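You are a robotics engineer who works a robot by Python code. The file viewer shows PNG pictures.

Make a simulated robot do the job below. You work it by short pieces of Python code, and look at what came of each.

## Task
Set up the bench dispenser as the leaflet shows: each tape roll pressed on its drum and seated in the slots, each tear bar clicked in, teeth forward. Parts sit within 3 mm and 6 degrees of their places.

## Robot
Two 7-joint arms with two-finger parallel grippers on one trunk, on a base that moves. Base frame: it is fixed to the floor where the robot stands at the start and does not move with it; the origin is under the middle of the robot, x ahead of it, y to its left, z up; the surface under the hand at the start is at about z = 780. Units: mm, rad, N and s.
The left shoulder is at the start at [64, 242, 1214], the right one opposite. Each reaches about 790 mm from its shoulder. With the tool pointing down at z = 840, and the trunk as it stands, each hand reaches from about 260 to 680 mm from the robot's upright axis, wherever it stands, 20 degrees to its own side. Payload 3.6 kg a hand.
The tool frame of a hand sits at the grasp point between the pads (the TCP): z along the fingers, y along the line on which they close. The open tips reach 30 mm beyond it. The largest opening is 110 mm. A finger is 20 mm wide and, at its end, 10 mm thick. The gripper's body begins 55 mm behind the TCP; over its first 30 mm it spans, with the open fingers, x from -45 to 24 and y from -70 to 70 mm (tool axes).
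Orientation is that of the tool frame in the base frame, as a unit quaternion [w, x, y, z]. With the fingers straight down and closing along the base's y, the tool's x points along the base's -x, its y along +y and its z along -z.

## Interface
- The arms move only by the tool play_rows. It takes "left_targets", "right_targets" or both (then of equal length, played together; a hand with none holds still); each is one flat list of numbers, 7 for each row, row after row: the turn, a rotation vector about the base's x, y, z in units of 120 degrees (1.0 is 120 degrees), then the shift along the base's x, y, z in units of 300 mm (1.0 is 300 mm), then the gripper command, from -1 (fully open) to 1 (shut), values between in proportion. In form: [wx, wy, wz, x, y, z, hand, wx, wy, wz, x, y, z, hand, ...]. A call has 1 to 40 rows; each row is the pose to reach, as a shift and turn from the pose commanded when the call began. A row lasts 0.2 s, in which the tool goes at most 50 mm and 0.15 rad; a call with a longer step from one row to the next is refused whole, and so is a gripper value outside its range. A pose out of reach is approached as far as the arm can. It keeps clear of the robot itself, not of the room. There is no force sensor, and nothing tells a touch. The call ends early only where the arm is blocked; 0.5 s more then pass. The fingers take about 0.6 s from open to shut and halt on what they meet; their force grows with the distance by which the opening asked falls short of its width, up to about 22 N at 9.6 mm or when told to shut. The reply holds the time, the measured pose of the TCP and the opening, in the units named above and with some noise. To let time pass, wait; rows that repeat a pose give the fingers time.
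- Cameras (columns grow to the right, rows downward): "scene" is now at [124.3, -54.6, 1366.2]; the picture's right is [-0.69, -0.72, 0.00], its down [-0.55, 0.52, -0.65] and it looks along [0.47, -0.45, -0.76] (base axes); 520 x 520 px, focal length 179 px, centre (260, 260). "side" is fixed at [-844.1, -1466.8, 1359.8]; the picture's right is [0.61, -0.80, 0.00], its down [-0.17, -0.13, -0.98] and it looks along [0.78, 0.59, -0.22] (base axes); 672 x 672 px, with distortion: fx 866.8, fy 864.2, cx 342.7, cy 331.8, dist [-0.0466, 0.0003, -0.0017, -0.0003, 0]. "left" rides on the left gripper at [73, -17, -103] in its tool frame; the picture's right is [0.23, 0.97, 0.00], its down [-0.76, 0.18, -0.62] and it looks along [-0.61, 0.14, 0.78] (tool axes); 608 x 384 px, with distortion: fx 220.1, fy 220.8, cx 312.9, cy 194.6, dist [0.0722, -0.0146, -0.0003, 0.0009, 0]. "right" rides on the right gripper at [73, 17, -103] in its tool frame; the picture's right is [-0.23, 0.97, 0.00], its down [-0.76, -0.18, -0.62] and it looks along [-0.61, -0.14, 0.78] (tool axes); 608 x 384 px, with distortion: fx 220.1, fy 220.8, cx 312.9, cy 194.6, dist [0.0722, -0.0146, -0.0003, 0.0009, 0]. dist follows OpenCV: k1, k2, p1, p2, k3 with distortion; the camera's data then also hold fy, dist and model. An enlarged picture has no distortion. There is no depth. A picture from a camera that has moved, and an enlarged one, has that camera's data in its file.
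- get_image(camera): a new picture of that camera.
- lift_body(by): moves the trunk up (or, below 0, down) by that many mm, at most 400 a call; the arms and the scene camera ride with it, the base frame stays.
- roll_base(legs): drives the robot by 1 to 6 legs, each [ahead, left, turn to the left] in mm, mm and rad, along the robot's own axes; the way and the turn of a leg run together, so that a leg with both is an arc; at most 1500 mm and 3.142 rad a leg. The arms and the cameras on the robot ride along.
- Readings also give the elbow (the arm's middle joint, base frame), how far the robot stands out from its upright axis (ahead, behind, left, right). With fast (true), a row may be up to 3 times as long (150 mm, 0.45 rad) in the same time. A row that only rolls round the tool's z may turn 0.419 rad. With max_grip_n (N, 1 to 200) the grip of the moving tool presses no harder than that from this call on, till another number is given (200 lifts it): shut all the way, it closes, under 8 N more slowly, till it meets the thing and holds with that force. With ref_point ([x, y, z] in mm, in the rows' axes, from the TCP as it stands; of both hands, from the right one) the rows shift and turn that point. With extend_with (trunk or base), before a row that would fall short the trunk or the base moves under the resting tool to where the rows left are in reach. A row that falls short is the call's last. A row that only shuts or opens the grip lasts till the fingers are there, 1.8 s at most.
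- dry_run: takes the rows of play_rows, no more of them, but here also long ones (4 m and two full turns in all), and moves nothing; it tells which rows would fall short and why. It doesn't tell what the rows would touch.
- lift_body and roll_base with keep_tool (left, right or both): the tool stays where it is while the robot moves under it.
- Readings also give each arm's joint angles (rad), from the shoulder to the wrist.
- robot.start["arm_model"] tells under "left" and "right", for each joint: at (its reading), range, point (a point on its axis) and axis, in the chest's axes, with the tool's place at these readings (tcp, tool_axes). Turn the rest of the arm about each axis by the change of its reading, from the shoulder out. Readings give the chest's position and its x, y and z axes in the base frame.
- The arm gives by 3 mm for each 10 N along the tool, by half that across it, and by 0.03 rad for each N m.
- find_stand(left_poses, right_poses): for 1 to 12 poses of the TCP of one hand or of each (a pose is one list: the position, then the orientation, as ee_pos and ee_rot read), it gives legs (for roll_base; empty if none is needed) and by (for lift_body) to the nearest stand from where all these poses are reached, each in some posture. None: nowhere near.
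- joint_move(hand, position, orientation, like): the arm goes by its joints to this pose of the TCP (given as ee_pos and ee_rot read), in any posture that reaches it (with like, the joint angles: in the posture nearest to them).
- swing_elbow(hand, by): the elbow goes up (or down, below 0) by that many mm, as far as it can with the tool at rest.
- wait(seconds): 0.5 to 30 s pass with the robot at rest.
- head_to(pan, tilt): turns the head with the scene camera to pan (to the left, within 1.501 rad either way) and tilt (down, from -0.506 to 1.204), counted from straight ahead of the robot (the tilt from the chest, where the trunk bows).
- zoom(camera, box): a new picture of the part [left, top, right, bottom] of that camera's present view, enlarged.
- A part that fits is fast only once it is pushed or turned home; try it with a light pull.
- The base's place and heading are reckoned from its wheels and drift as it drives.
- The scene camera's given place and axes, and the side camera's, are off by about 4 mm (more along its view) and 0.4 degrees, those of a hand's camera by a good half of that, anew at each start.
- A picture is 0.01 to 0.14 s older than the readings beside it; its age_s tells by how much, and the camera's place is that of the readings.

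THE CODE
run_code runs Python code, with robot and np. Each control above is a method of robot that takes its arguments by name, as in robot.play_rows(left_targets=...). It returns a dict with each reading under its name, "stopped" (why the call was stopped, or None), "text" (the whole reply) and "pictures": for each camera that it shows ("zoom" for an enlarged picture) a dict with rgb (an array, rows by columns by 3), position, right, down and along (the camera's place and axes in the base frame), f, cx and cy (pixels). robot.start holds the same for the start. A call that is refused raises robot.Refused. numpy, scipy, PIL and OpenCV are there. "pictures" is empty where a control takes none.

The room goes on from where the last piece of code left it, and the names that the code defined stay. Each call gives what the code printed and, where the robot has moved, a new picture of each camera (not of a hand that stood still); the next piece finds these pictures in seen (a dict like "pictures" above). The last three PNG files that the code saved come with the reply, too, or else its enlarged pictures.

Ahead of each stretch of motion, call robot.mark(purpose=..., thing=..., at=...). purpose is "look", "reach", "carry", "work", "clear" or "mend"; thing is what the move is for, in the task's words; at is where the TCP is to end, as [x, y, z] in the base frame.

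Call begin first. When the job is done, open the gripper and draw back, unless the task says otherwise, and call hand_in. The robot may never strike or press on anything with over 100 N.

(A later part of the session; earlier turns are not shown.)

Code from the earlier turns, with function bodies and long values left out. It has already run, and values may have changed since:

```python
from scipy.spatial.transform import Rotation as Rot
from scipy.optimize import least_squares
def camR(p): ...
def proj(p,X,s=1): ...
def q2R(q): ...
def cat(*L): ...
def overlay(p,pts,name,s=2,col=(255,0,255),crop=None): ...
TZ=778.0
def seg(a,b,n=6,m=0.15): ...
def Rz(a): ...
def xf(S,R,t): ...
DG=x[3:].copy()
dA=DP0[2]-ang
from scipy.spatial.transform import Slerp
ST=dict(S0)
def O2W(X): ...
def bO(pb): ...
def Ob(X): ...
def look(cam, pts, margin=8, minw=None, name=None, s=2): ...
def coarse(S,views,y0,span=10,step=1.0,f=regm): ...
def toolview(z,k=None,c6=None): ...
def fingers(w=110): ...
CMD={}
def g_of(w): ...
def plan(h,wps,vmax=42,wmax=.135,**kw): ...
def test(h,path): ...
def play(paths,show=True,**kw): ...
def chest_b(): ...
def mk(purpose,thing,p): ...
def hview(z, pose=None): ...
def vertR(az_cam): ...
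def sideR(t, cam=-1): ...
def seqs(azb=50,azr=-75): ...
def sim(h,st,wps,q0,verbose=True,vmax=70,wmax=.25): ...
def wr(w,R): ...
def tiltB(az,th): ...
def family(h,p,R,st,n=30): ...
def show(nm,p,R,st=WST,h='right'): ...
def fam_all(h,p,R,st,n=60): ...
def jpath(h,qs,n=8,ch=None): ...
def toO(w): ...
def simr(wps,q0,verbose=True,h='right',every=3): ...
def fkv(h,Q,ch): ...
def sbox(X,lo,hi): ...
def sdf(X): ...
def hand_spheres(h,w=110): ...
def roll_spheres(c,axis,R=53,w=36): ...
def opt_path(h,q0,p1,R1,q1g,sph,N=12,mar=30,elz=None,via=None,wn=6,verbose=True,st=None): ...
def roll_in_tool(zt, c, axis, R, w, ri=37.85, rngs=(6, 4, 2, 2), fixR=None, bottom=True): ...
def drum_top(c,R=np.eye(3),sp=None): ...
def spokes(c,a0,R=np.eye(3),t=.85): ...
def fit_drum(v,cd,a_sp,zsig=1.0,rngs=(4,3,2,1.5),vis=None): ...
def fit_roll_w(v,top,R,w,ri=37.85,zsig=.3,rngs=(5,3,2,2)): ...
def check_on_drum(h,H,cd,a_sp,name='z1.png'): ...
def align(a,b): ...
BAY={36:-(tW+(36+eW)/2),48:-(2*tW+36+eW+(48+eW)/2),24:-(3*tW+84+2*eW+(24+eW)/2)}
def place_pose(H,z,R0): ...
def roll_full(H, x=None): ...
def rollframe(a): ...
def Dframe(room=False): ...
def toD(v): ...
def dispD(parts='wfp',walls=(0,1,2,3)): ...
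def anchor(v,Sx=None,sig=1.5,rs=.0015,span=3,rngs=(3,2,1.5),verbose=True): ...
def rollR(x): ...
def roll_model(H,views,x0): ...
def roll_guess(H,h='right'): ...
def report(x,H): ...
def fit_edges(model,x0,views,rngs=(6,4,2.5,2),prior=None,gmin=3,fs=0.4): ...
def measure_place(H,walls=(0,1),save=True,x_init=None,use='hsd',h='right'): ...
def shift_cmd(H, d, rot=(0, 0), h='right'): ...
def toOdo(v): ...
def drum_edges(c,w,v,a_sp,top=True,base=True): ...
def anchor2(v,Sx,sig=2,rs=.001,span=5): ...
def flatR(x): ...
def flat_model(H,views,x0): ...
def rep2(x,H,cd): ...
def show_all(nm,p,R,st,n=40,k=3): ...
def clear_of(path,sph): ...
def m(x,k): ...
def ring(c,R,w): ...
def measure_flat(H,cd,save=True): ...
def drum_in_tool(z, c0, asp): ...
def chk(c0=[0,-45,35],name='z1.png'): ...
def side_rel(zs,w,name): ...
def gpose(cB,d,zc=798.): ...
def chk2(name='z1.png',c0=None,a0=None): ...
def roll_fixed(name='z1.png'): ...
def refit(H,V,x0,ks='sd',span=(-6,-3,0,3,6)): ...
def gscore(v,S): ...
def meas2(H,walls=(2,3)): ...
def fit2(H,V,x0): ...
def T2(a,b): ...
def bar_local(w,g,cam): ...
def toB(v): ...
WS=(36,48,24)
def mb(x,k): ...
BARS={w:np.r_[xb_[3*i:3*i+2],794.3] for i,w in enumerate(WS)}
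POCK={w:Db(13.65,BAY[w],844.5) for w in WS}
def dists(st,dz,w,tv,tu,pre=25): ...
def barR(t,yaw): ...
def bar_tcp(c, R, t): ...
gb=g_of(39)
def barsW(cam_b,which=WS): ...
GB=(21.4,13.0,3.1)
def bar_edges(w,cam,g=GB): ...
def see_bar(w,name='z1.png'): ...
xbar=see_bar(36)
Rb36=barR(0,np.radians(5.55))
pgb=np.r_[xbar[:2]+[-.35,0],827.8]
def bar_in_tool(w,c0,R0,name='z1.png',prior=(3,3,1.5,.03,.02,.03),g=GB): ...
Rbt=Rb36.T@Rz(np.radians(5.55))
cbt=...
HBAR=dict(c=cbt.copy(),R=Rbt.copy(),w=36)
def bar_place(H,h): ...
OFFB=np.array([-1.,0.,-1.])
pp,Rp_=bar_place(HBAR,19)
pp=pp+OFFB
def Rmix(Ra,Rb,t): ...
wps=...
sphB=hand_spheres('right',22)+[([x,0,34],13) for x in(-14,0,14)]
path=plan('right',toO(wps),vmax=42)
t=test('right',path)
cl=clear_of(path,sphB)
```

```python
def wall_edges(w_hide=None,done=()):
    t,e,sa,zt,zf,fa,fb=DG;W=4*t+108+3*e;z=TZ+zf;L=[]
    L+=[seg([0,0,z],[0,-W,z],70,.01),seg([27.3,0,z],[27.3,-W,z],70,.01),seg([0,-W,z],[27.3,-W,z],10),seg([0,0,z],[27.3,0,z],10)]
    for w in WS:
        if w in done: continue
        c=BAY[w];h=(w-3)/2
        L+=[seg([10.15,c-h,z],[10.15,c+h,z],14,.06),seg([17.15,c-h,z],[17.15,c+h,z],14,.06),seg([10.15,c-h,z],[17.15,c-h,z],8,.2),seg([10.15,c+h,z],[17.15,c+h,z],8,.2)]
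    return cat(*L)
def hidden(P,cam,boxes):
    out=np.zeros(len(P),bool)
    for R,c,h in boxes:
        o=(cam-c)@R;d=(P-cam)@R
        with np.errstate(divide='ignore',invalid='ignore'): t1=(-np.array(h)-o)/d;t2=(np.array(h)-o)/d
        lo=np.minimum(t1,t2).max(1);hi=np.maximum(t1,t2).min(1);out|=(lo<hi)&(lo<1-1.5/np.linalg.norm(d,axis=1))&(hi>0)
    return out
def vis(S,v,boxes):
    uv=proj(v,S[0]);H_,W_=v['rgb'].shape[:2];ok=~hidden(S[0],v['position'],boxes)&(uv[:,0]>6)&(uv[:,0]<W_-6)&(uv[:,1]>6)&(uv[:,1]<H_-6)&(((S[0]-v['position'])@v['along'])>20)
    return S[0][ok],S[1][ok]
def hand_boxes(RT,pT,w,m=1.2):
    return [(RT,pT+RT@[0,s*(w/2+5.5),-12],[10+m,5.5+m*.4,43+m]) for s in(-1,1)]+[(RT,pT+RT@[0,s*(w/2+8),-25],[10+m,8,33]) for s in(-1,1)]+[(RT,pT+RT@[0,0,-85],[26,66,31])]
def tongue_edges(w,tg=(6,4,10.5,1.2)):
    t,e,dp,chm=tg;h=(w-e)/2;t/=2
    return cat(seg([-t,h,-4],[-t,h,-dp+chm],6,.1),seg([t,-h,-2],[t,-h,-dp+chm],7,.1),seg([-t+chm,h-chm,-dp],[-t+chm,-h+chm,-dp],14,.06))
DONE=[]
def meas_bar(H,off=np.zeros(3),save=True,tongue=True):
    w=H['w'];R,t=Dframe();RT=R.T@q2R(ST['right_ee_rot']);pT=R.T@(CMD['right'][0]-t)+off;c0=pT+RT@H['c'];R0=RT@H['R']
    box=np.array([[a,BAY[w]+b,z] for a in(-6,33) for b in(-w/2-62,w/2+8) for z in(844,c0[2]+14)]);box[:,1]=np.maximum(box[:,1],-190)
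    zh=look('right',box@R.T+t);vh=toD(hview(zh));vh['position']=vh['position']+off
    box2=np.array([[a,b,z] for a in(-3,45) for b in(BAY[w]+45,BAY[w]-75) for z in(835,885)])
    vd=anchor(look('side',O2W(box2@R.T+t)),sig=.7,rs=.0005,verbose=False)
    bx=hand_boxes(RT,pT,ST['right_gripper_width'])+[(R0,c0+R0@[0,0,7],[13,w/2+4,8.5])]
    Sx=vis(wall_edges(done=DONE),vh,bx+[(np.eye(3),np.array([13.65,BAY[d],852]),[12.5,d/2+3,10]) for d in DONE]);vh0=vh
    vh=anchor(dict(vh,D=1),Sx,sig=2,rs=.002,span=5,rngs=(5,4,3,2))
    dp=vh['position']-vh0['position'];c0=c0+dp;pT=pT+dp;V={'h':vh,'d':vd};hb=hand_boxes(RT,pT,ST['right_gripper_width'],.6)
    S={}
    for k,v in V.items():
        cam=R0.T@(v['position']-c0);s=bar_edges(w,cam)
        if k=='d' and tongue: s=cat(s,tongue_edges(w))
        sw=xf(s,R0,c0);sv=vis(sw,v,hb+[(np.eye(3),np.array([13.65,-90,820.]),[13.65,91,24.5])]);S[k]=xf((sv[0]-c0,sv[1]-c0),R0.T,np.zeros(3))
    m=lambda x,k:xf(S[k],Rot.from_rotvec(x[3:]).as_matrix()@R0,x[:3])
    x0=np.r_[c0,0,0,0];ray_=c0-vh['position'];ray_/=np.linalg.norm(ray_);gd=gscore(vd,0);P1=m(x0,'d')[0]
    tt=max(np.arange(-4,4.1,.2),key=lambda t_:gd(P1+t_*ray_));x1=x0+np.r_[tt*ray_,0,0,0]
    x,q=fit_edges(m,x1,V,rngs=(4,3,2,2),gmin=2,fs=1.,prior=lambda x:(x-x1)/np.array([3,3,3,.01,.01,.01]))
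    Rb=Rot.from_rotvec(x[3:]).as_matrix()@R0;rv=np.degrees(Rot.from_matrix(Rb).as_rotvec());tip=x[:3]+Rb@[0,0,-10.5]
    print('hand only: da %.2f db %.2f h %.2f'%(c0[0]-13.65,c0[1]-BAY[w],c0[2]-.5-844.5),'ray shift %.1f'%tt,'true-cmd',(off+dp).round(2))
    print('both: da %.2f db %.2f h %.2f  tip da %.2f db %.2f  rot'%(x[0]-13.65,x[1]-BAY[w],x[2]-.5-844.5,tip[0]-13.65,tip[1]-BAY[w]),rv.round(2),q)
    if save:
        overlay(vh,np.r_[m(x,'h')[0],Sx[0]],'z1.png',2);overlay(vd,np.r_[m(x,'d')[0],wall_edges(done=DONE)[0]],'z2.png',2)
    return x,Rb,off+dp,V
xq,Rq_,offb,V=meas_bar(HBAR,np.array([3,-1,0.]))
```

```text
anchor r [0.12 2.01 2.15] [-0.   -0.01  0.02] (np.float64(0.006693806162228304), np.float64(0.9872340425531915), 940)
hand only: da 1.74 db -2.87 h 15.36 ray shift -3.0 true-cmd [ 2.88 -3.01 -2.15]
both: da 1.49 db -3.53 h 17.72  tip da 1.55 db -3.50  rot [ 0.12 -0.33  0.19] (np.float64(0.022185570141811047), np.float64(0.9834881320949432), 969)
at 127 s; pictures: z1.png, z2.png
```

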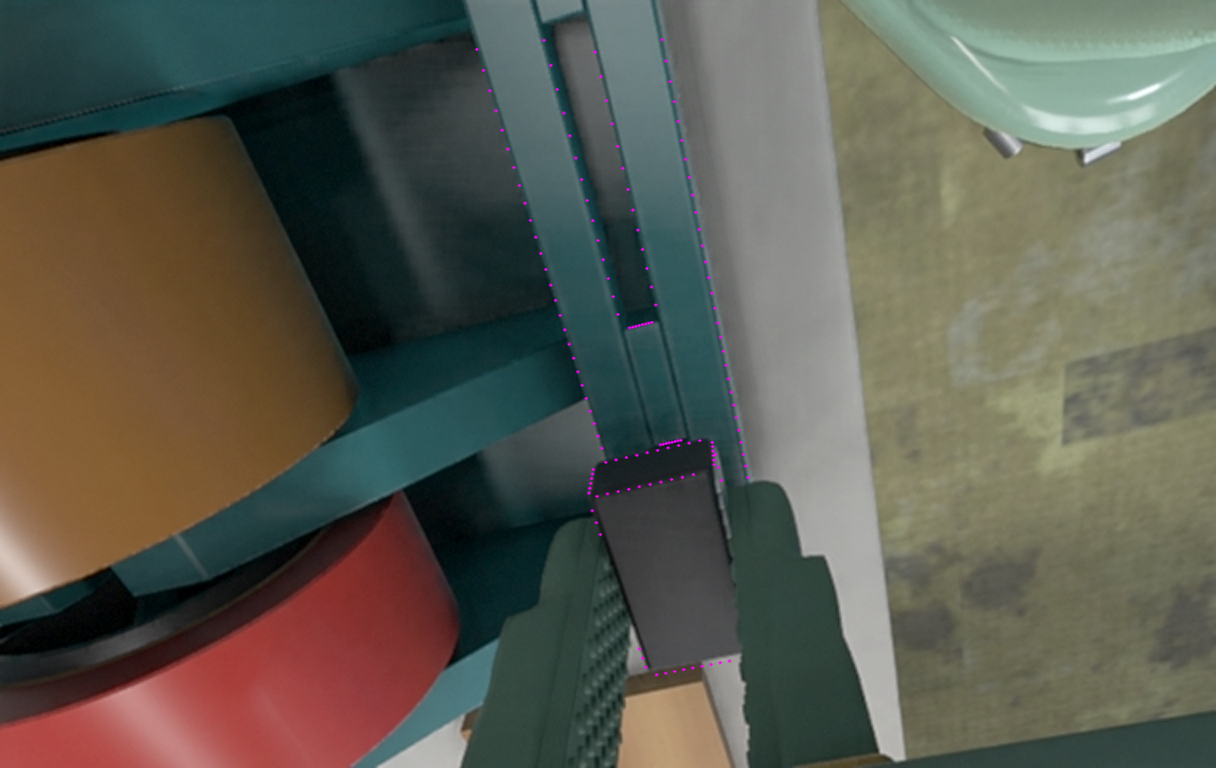

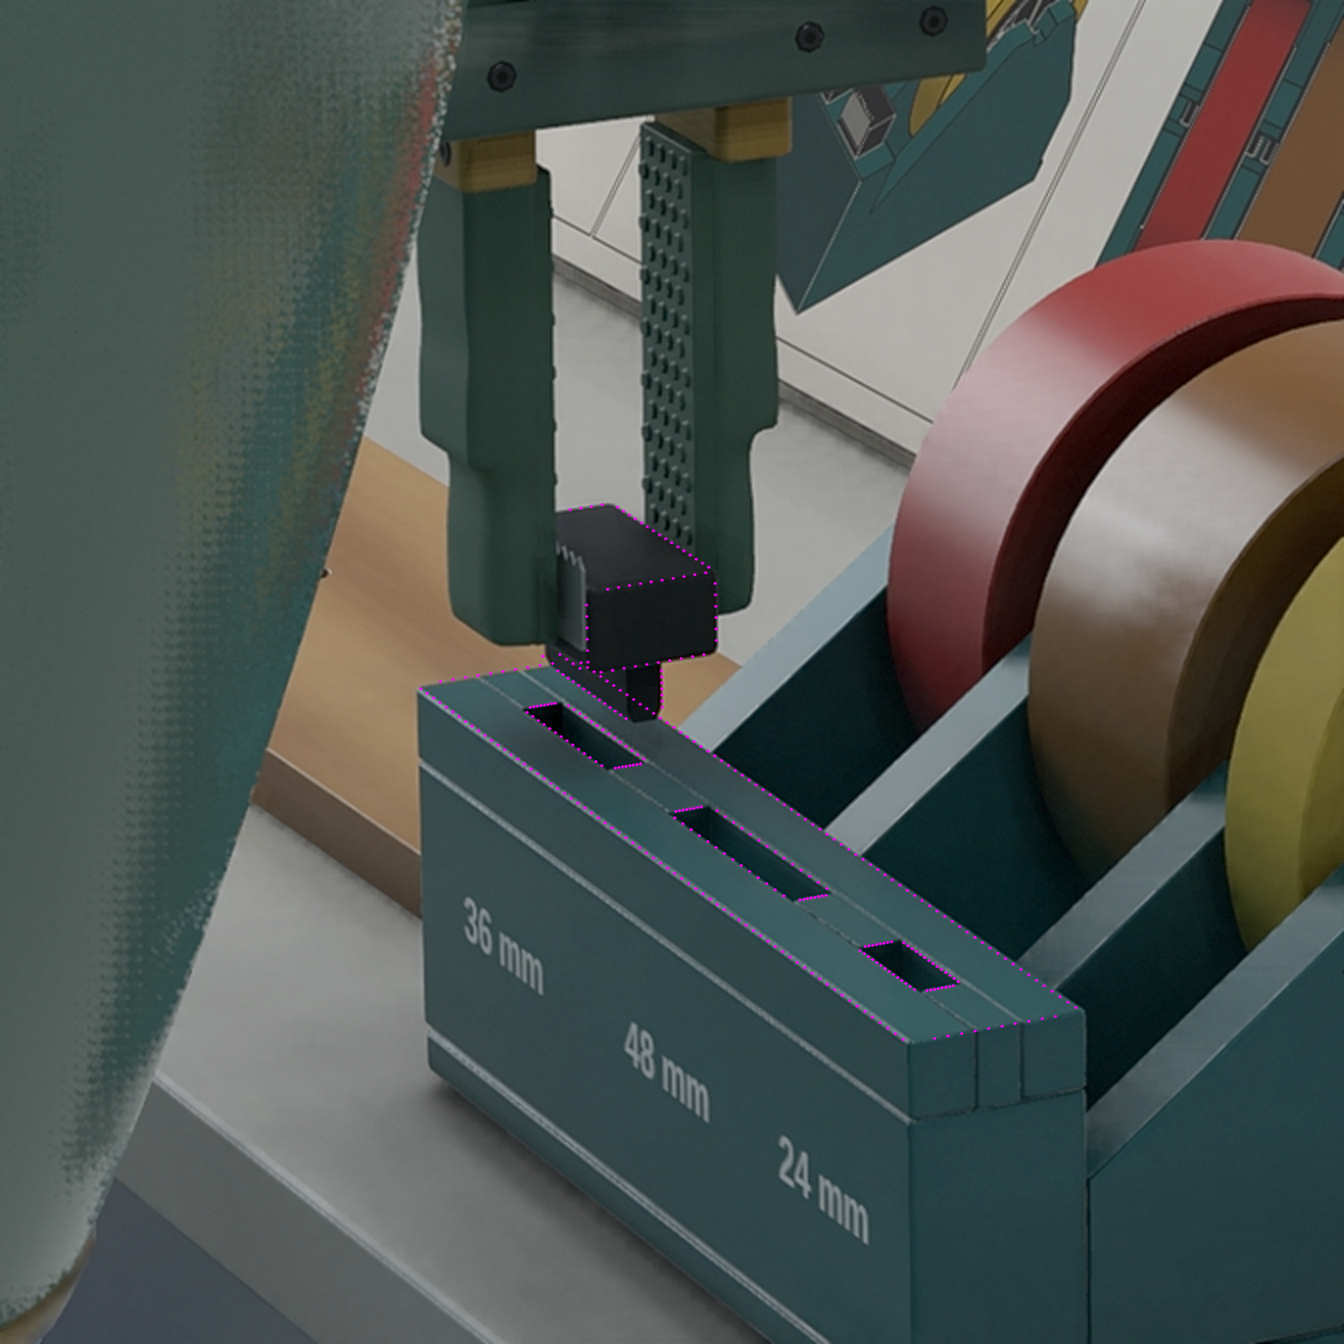

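```python
def meas_bar(H,off=np.zeros(3),save=True,tongue=True):
    w=H['w'];R,t=Dframe();RT=R.T@q2R(ST['right_ee_rot']);pc=R.T@(CMD['right'][0]-t);pT=pc+off;c0=pT+RT@H['c'];R0=RT@H['R'];wg=ST['right_gripper_width']
    box=np.array([[a,BAY[w]+b,z] for a in(-6,33) for b in(-w/2-50,w/2+8) for z in(844,c0[2]+14)]);box[:,1]=np.maximum(box[:,1],-190)
    zh=look('right',box@R.T+t);vt=toolview(zh)
    box2=np.array([[a,b,z] for a in(-3,45) for b in(BAY[w]+45,BAY[w]-75) for z in(835,885)])
    vd=anchor(look('side',O2W(box2@R.T+t)),sig=.7,rs=.0005,verbose=False)
    def inD(v,RT,pT):
        o=dict(v);o['position']=pT+RT@v['position'];o['right'],o['down'],o['along']=(RT@camR(v)).T;return o
    vh=inD(vt,RT,pT);dn=[(np.eye(3),np.array([13.65,BAY[d],852]),[12.5,d/2+3,10]) for d in DONE]
    Sx=vis(wall_edges(done=DONE),vh,hand_boxes(RT,pT,wg)+[(R0,c0+R0@[0,0,7],[13,w/2+4,8.5])]+dn)
    y0=coarse(Sx,{'v':vh},[0,0,0,0],5,.5,lambda y,S_:xf(S_,np.eye(3),[y[0],y[1],y[3]]));pT=pT-[y0[0],y0[1],0];c0=pT+RT@H['c'];vh=inD(vt,RT,pT)
    hb=hand_boxes(RT,pT,wg,.6);S={}
    for k,v in(('h',vh),('d',vd)):
        s=bar_edges(w,R0.T@(v['position']-c0))
        if k=='d' and tongue: s=cat(s,tongue_edges(w,(6,4,11.5,1.2)))
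        sv=vis(xf(s,R0,c0),v,hb+[(np.eye(3),np.array([13.65,-90,820.]),[13.65,91,24.5])]);S[k]=xf((sv[0]-c0,sv[1]-c0),R0.T,np.zeros(3))
    ins=np.where(np.abs(Sx[0][:,0]-13.65)>13.6,-np.sign(Sx[0][:,0]-13.65),0)[:,None]*np.array([1.,0,0])
    def poses(x): return Rot.from_rotvec(x[3:6]).as_matrix()@RT,pT+x[:3],Rot.from_rotvec(x[9:12]).as_matrix()@H['R'],H['c']+x[6:9]
    def m(x,k):
        Rt,pt,Rb,cb=poses(x)
        if k=='d': return xf(S['d'],Rt@Rb,pt+Rt@cb)
        return cat(xf(S['h'],Rb,cb),xf((Sx[0]+ins*x[12]-pt,Sx[1]+ins*x[12]-pt),Rt.T,np.zeros(3)))
    x0=np.zeros(13);ray_=Sx[0].mean(0)-vh['position'];ray_/=np.linalg.norm(ray_);gd=gscore(vd,0);P1=m(x0,'d')[0]
    x0[:3]=ray_*max(np.arange(-5,5.1,.2),key=lambda t_:gd(P1+t_*ray_))
    x,q=fit_edges(m,x0,{'h':vt,'d':vd},rngs=(6,4,3,2,2),gmin=2,fs=1.,prior=lambda x:(x-x0)/np.array([3,3,3,.002,.002,.002,.7,.3,.7,.004,.03,.004,1]))
    Rt,pt,Rb,cb=poses(x);c=pt+Rt@cb;Rw=Rt@Rb;rv=np.degrees(Rot.from_matrix(Rw).as_rotvec());tip=c+Rw@[0,0,-11]
    print('da %.2f db %.2f h %.2f  tip da %.2f db %.2f  rot'%(c[0]-13.65,c[1]-BAY[w],c[2]-.5-844.5,tip[0]-13.65,tip[1]-BAY[w]),rv.round(2),'in tool',cb.round(2),'true-cmd',(pt-pc).round(2),'inset %.2f'%x[12],np.round(q,2))
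    if save: overlay(vt,m(x,'h')[0],'z1.png',2);overlay(vd,np.r_[m(x,'d')[0],wall_edges(done=DONE)[0]],'z2.png',2)
    return dict(da=tip[0]-13.65,db=tip[1]-BAY[w],h=c[2]-845,rot=rv,off=pt-pc,c=cb,R=Rb)
def bar_shift(H,d,rot=(0,0,0)):
    R,t=Dframe();p,Rc=CMD['right'];tip=p+Rc@(H['c']+H['R']@[0,0,-11]);Q=Rot.from_rotvec(R@np.radians(rot)).as_matrix()
    return tip+Q@(p-tip)+R@np.array(d,float),Q@Rc
M=meas_bar(HBAR,np.array([2.8,-3.4,0.]),save=False)
if abs(M['da']-1.5)<1 and abs(M['db']+3.5)<1:
    p1,R1=bar_shift(HBAR,[-M['da'],-M['db'],13.2-M['h']])
    r=play({'right':[(p1,R1,1.)]})
    M=meas_bar(HBAR,M['off'])
```

```text
da 1.55 db -3.36 h 17.62  tip da 1.53 db -3.35  rot [0.08 0.12 0.13] in tool [-2.06 -0.48 33.92] true-cmd [ 2.64 -3.8   0.25] inset -0.24 [   0.02    0.99 2027.  ]
right rows 1 t 127.2 at [ 435.09 -291.33  891.7 ] err [ 2.13 -1.25 -0.17] rot err deg [0.19 0.28 0.16] w 21.7 elbow [ 582.05 -541.05 1041.9 ] q [1.056, 0.499, -1.33, 2.089, 1.806, -2.182, 1.408] chest z 1212.1
da 0.06 db -0.52 h 13.69  tip da 0.03 db -0.52  rot [0.02 0.16 0.14] in tool [-1.77 -0.37 33.67] true-cmd [ 2.83 -3.94  0.49] inset -0.24 [   0.01    0.99 2035.  ]
at 127 s; pictures: scene, right, side, z1.png, z2.png
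```

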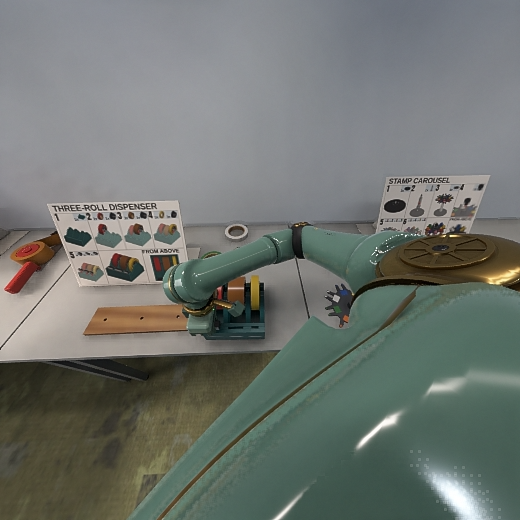

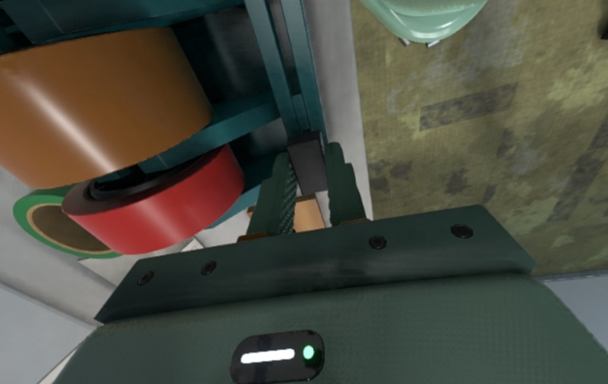

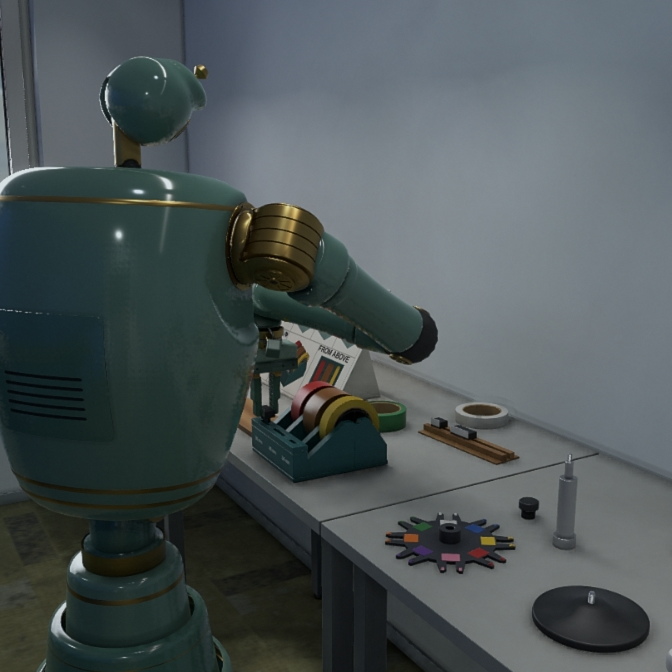

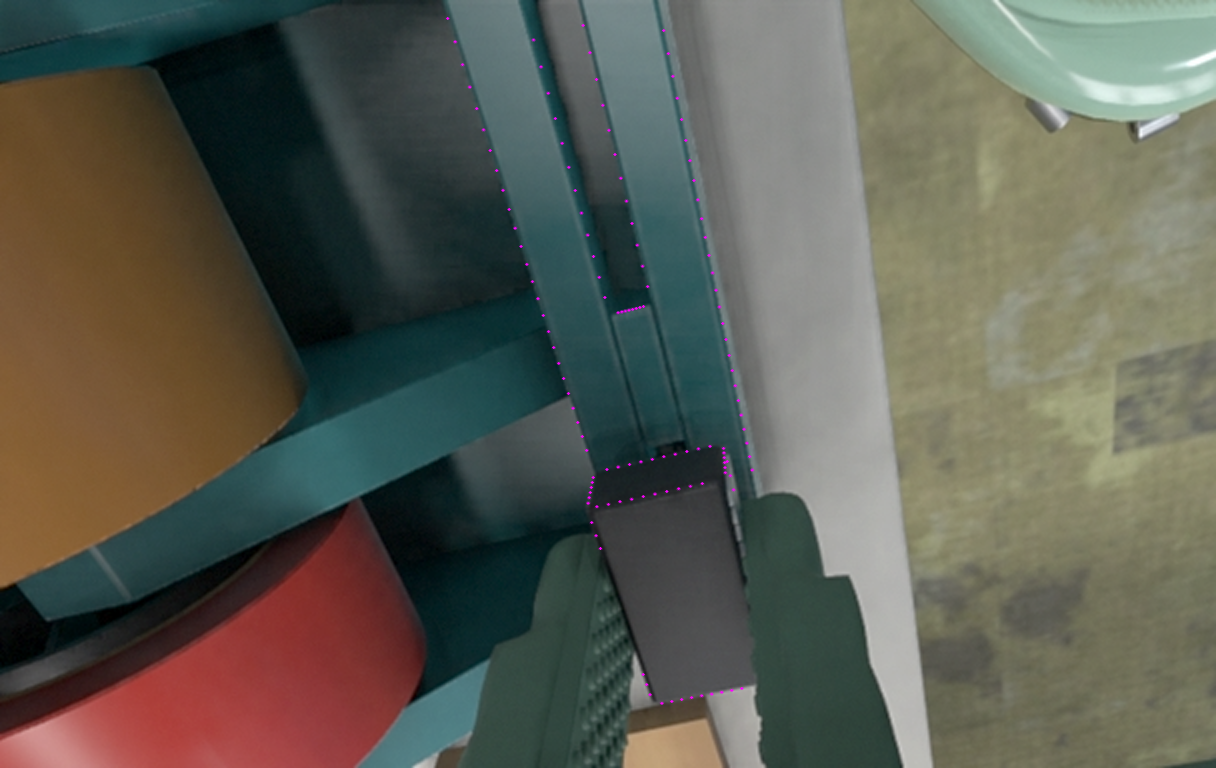

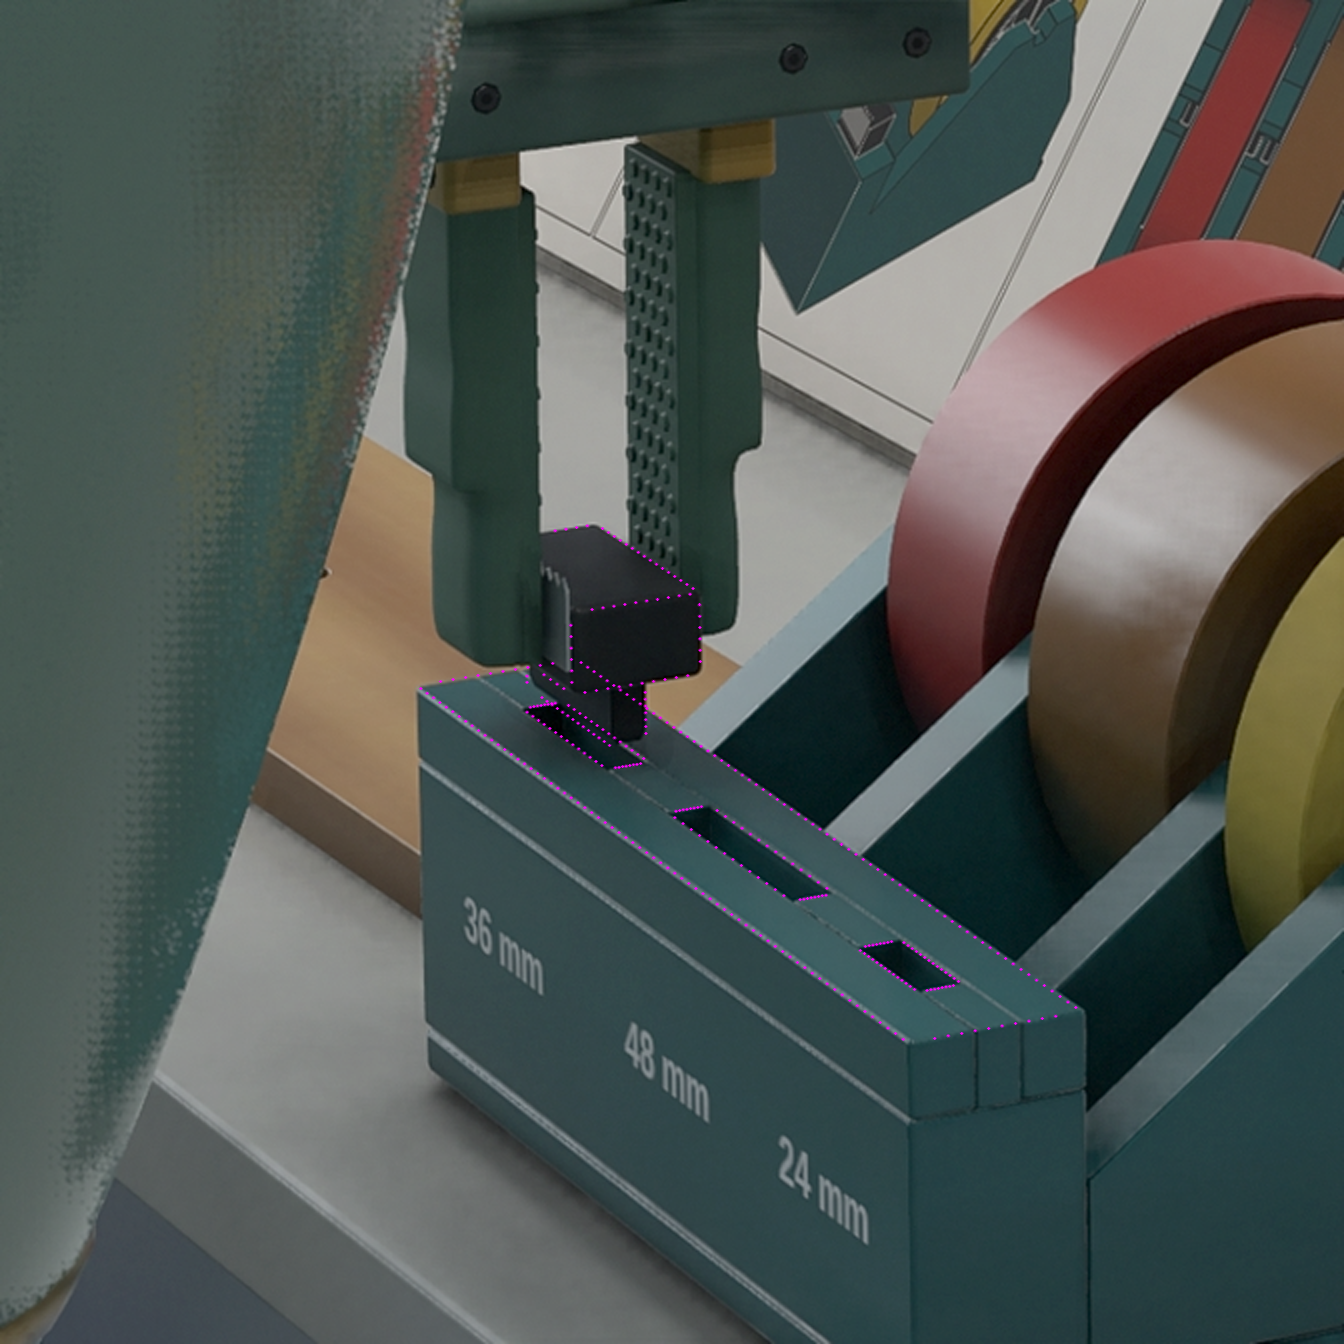

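```python
def close_side(w,name='z1.png',M=None):
    R,t=Dframe();box2=np.array([[a,b,z] for a in(-3,45) for b in(BAY[w]+45,BAY[w]-75) for z in(835,885)])
    vd=anchor(look('side',O2W(box2@R.T+t)),sig=.7,rs=.0005,verbose=False)
    c=proj(vd,[13.65,BAY[w],852.],8)[0].astype(int)
    o=dict(vd);o['rgb']=(255*(vd['rgb']/255.)**.62).astype(np.uint8)
    P=cat(*[seg([a,BAY[w]+b*(w-3)/2,844.5],[a,BAY[w]+b*(w-3)/2,852],8,0) for a,b in((10.15,1),(17.15,-1),(10.15,-1))])[0]
    overlay(o,P,name,8,crop=(c[0]-520,c[1]-420,c[0]+520,c[1]+420));return vd
vd=close_side(36)
R,t=Dframe();z=look('right',np.array([[13.65,BAY[36]-17,845.]])@R.T+t-R@M['off'],minw=70)
o=dict(z);o['rgb']=(255*(z['rgb']/255.)**.62).astype(np.uint8);overlay(o,np.zeros((0,3)),'z2.png',2);
```

```text
at 127 s; pictures: z1.png, z2.png
```

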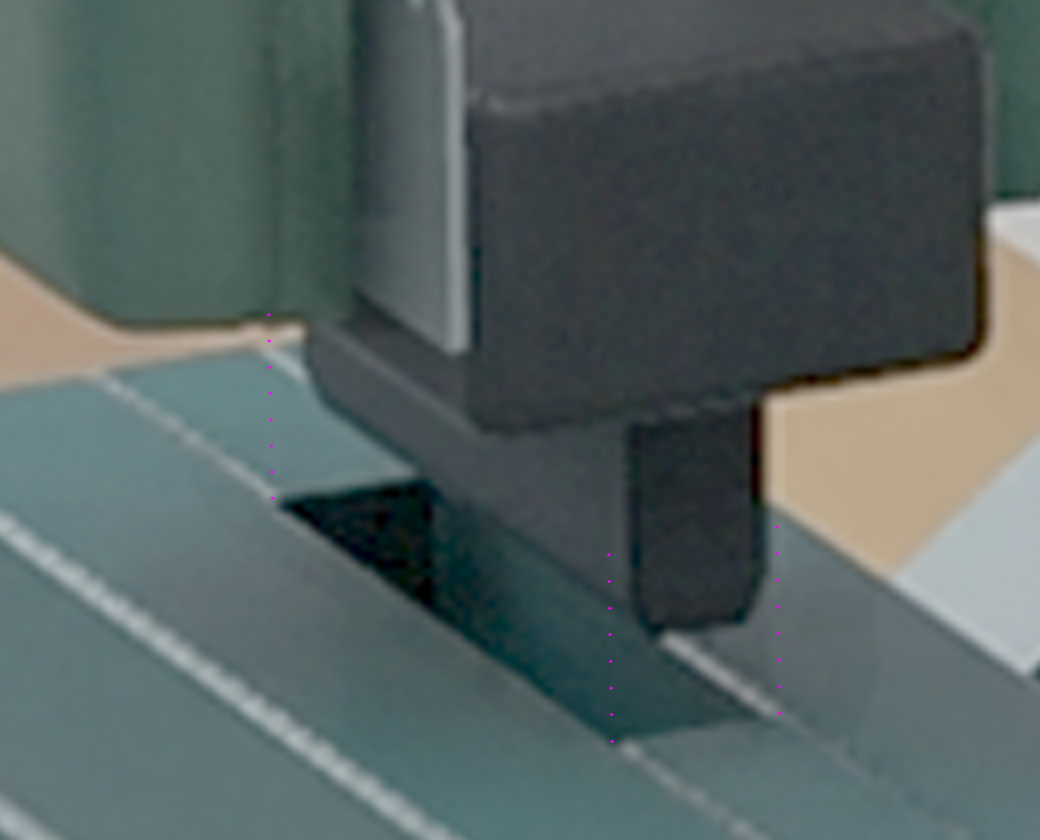

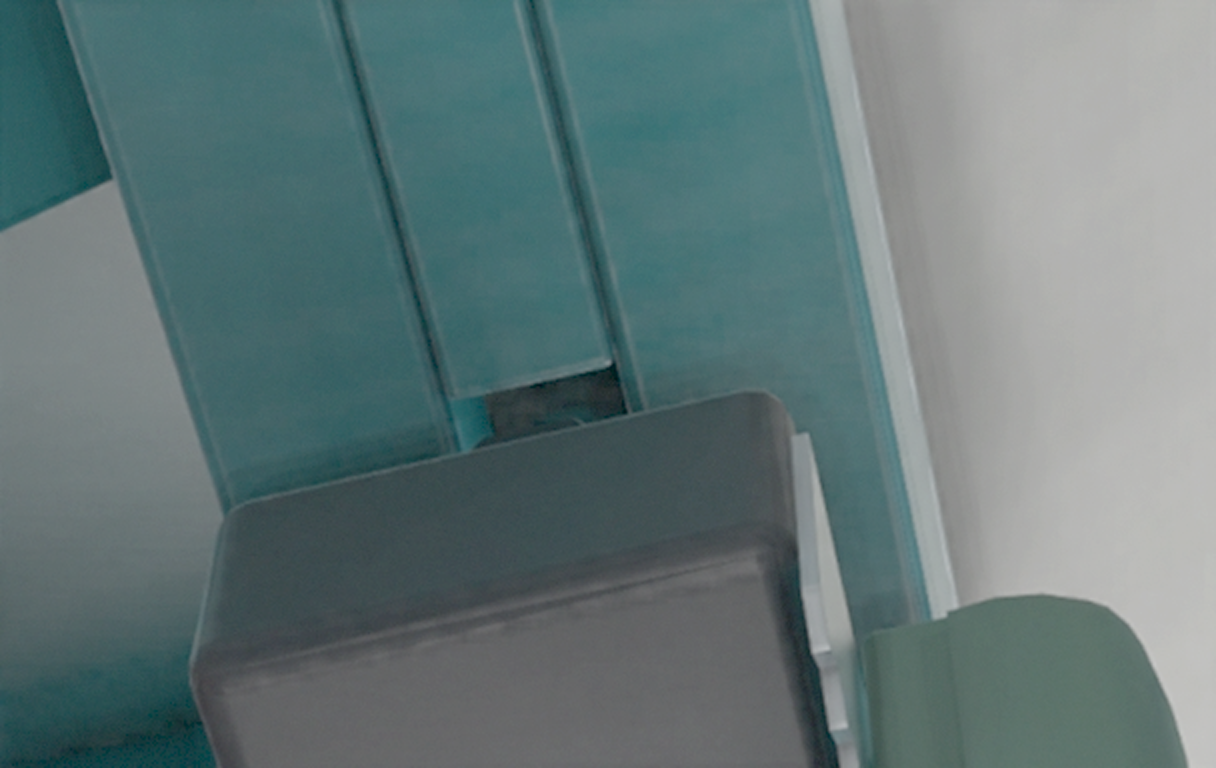

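```python
def press_rows(H,M,hs,dab=None):
    d=[-M['da'],-M['db']] if dab is None else dab
    return [(*bar_shift(H,[d[0],d[1],h-M['h']]),1.) for h in hs]
rows=press_rows(HBAR,M,[11.5,7.5,3,-1.5,-5,-7],dab=[-.15,.5])
mk('work','36 mm tear bar',rows[-1][0])
r=play({'right':rows})
M2=meas_bar(HBAR,M['off']+[0,0,7],tongue=False)
vd=close_side(36,'z3.png')
```

```text
right rows 6 t 128.7 at [ 434.64 -292.07  878.1 ] err [ 1.81 -2.49  6.92] rot err deg [ 0.35 -0.1   0.16] w 21.8 elbow [ 574.13 -542.38 1037.6 ] q [1.023, 0.49, -1.332, 2.063, 1.749, -2.162, 1.375] chest z 1211.4
da 0.49 db 1.93 h -1.08  tip da 0.49 db 2.33  rot [ 2.09 -0.04  0.17] in tool [-2.49 -0.89 32.56] true-cmd [ 2.67 -2.79  5.28] inset 0.05 [   0.02    0.98 2000.  ]
at 129 s; pictures: scene, right, side, z1.png, z2.png, z3.png
```

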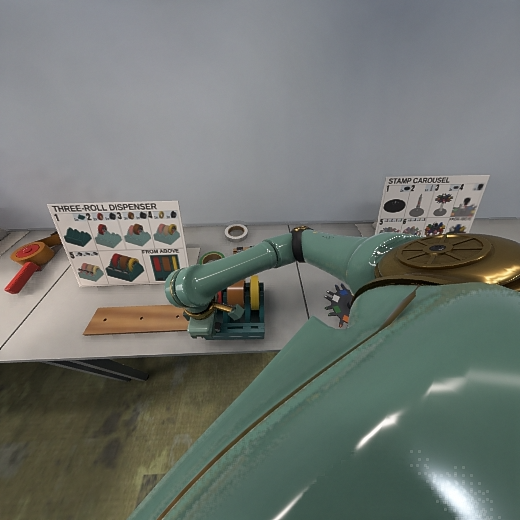

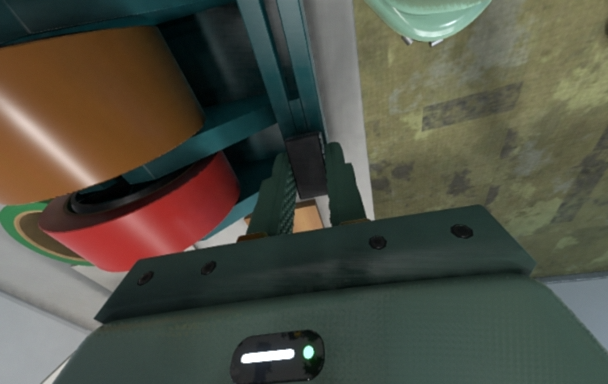

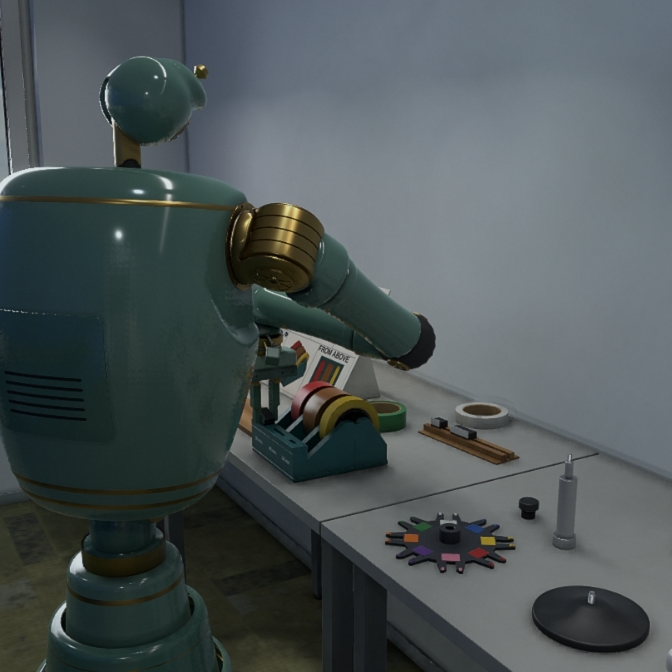

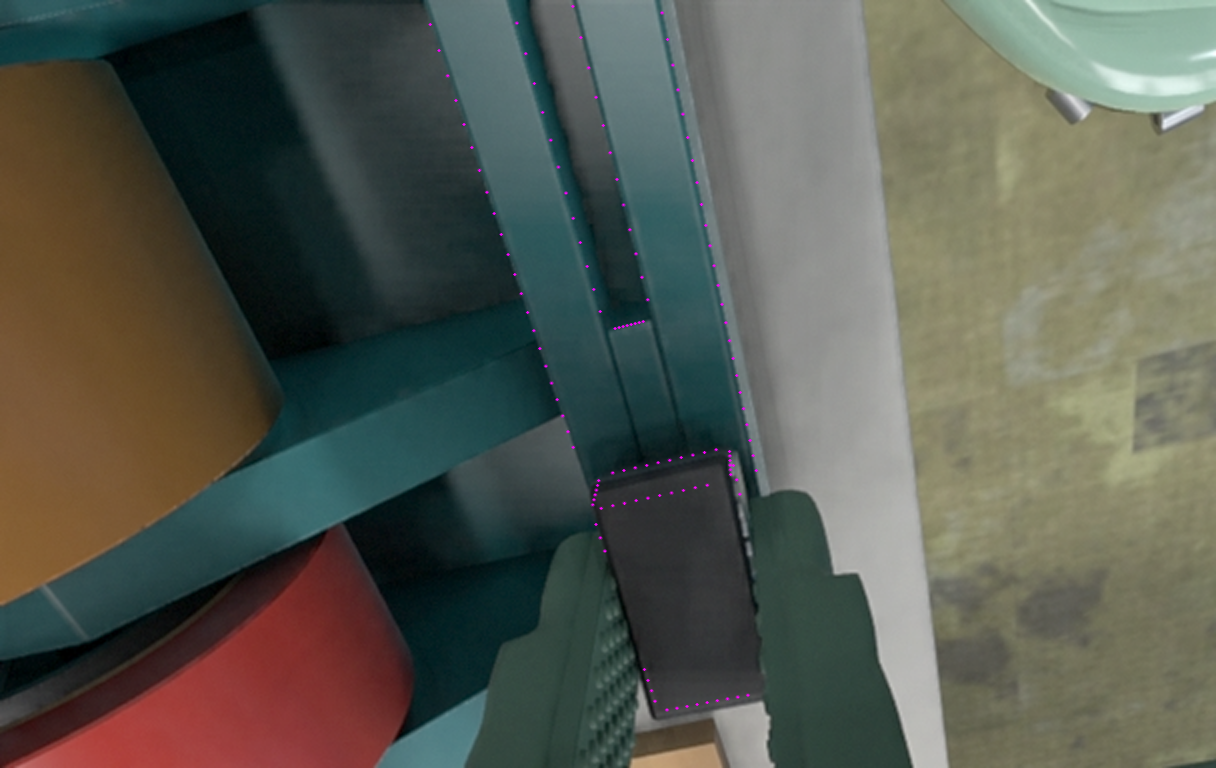

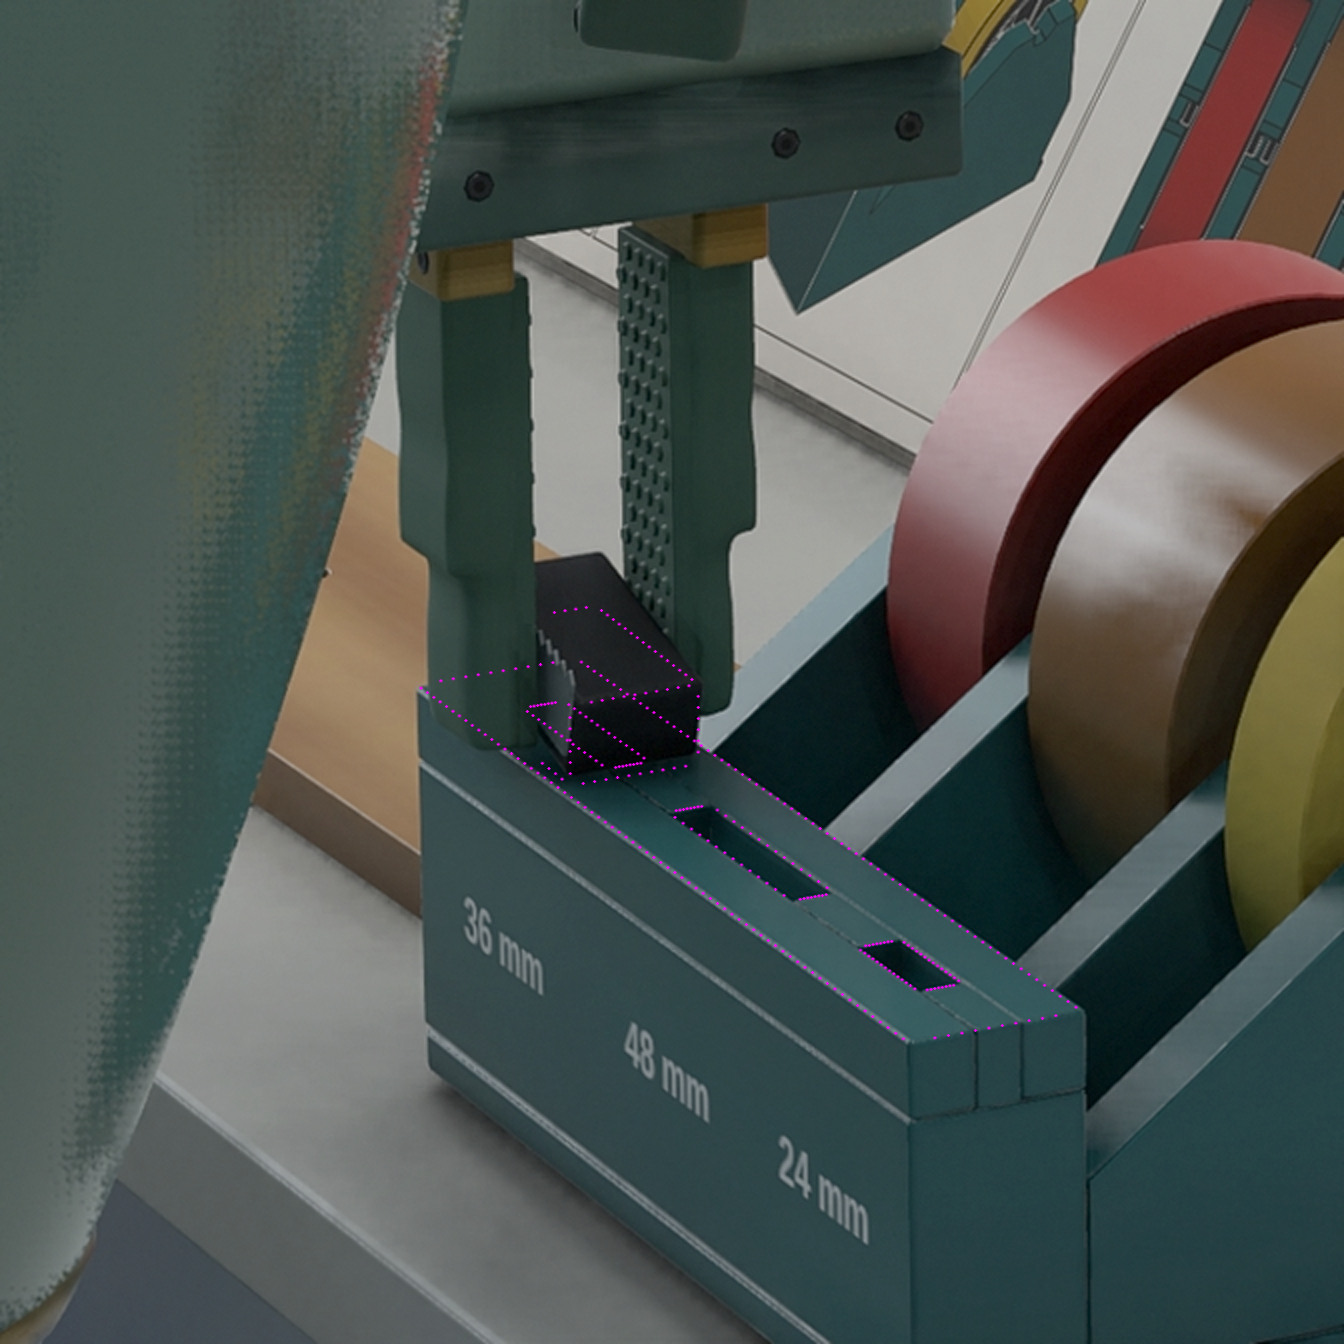

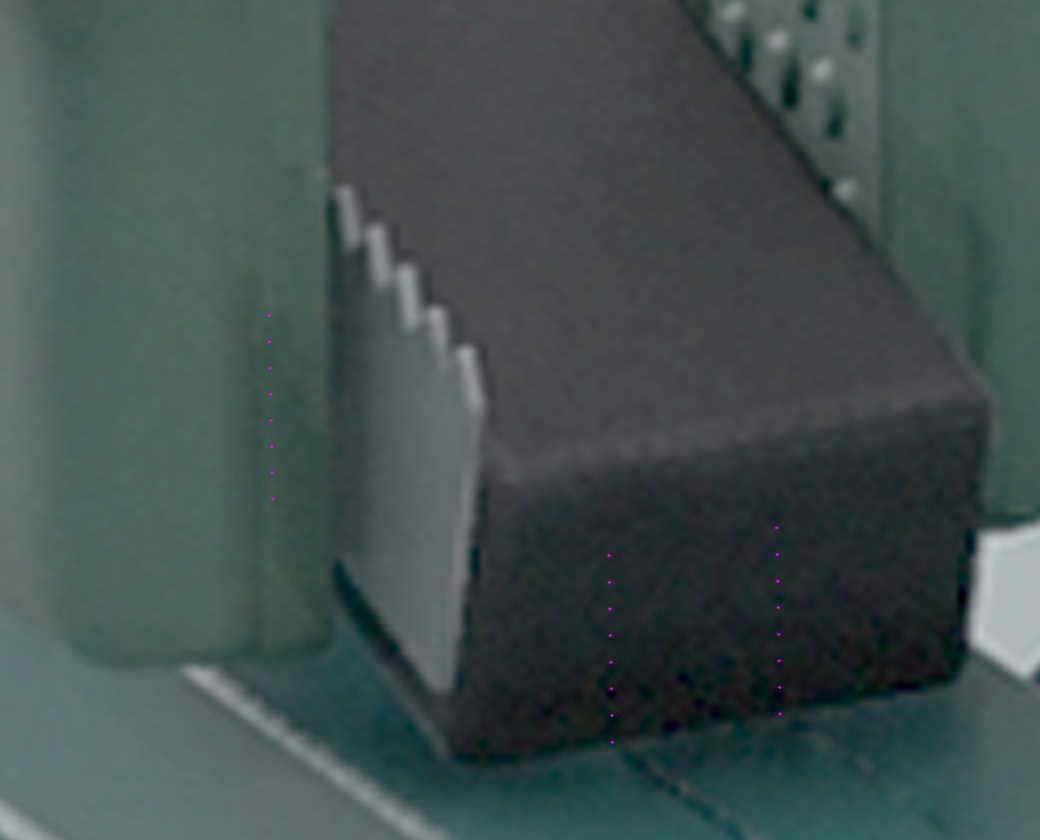

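```python
def refit_tilt(H,off,angs=(6,10,14,18),piv=np.array([0,0,24.])):
    best=None
    for a in angs:
        Q=Rot.from_rotvec(H['R']@np.radians([a,0,0])).as_matrix();H2=dict(c=piv+Q@(H['c']-piv)+[0,0,-3.],R=Q@H['R'],w=H['w'])
        print(a,end=' ');Mx=meas_bar(H2,off,save=False,tongue=False)
    return
R,t=Dframe();w=36
box2=np.array([[a,b,z] for a in(-3,45) for b in(BAY[w]+45,BAY[w]-75) for z in(835,885)])
vd=anchor(look('side',O2W(box2@R.T+t)),sig=.7,rs=.0005,verbose=False)
# side-view corners of the block (pixels at scale 2): top back left, top back right, top front right, bottom front right, bottom back right
obs2=np.array([(603,552),(701,684),(577,701),(568,775),(695,757)],float)
def corners(x):
    Q=Rot.from_rotvec([x[2],0,0]).as_matrix();L=19.55;d=10.7
    return np.array([[d,L,13.5],[d,-L,13.5],[-d,-L,13.5],[-d,-L,.5],[d,-L,.5]])@Q.T+[13.65+x[3],BAY[36]+x[0],844.5+x[1]]
s=least_squares(lambda x:np.r_[(proj(vd,corners(x),2)-obs2).ravel(),x[3]*3],[0,4,.2,0]);x=s.x;print(x[:2],np.degrees(x[2]),x[3],s.fun.round(1))
Q=Rot.from_rotvec([x[2],0,0]).as_matrix()
for nm,p in(('tongue tip left',[0,16,-11]),('tongue tip right',[0,-16,-11]),('tongue root right',[0,-16,0]),('block bottom right',[0,-20,0]),('block bottom left',[0,20,0])): print(nm,(Q@p+[0,x[0],x[1]]).round(1)[1:])
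zsc=look('scene',np.array([[a,BAY[w]+b,850.] for a in(-10,40) for b in(-30,30)])@R.T+t,name='z1.png',s=2)
z=look('right',np.array([[a,BAY[w]+b,850.] for a in(-5,35) for b in(-35,25)])@R.T+t-R@[2.7,-3,6],name='z2.png',s=2)
```

```text
[1.42 4.97] 15.171590769555959 0.04543140438724857 [ 0.3  0.5  2.3 -1.3 -2.4  2.8 -0.7  0.8  0.5 -2.7  0.1]
tongue tip left [19.7 -1.5]
tongue tip right [-11.1  -9.8]
tongue root right [-14.    0.8]
block bottom right [-17.9  -0.3]
block bottom left [20.7 10.2]
at 129 s; pictures: z1.png, z2.png
```

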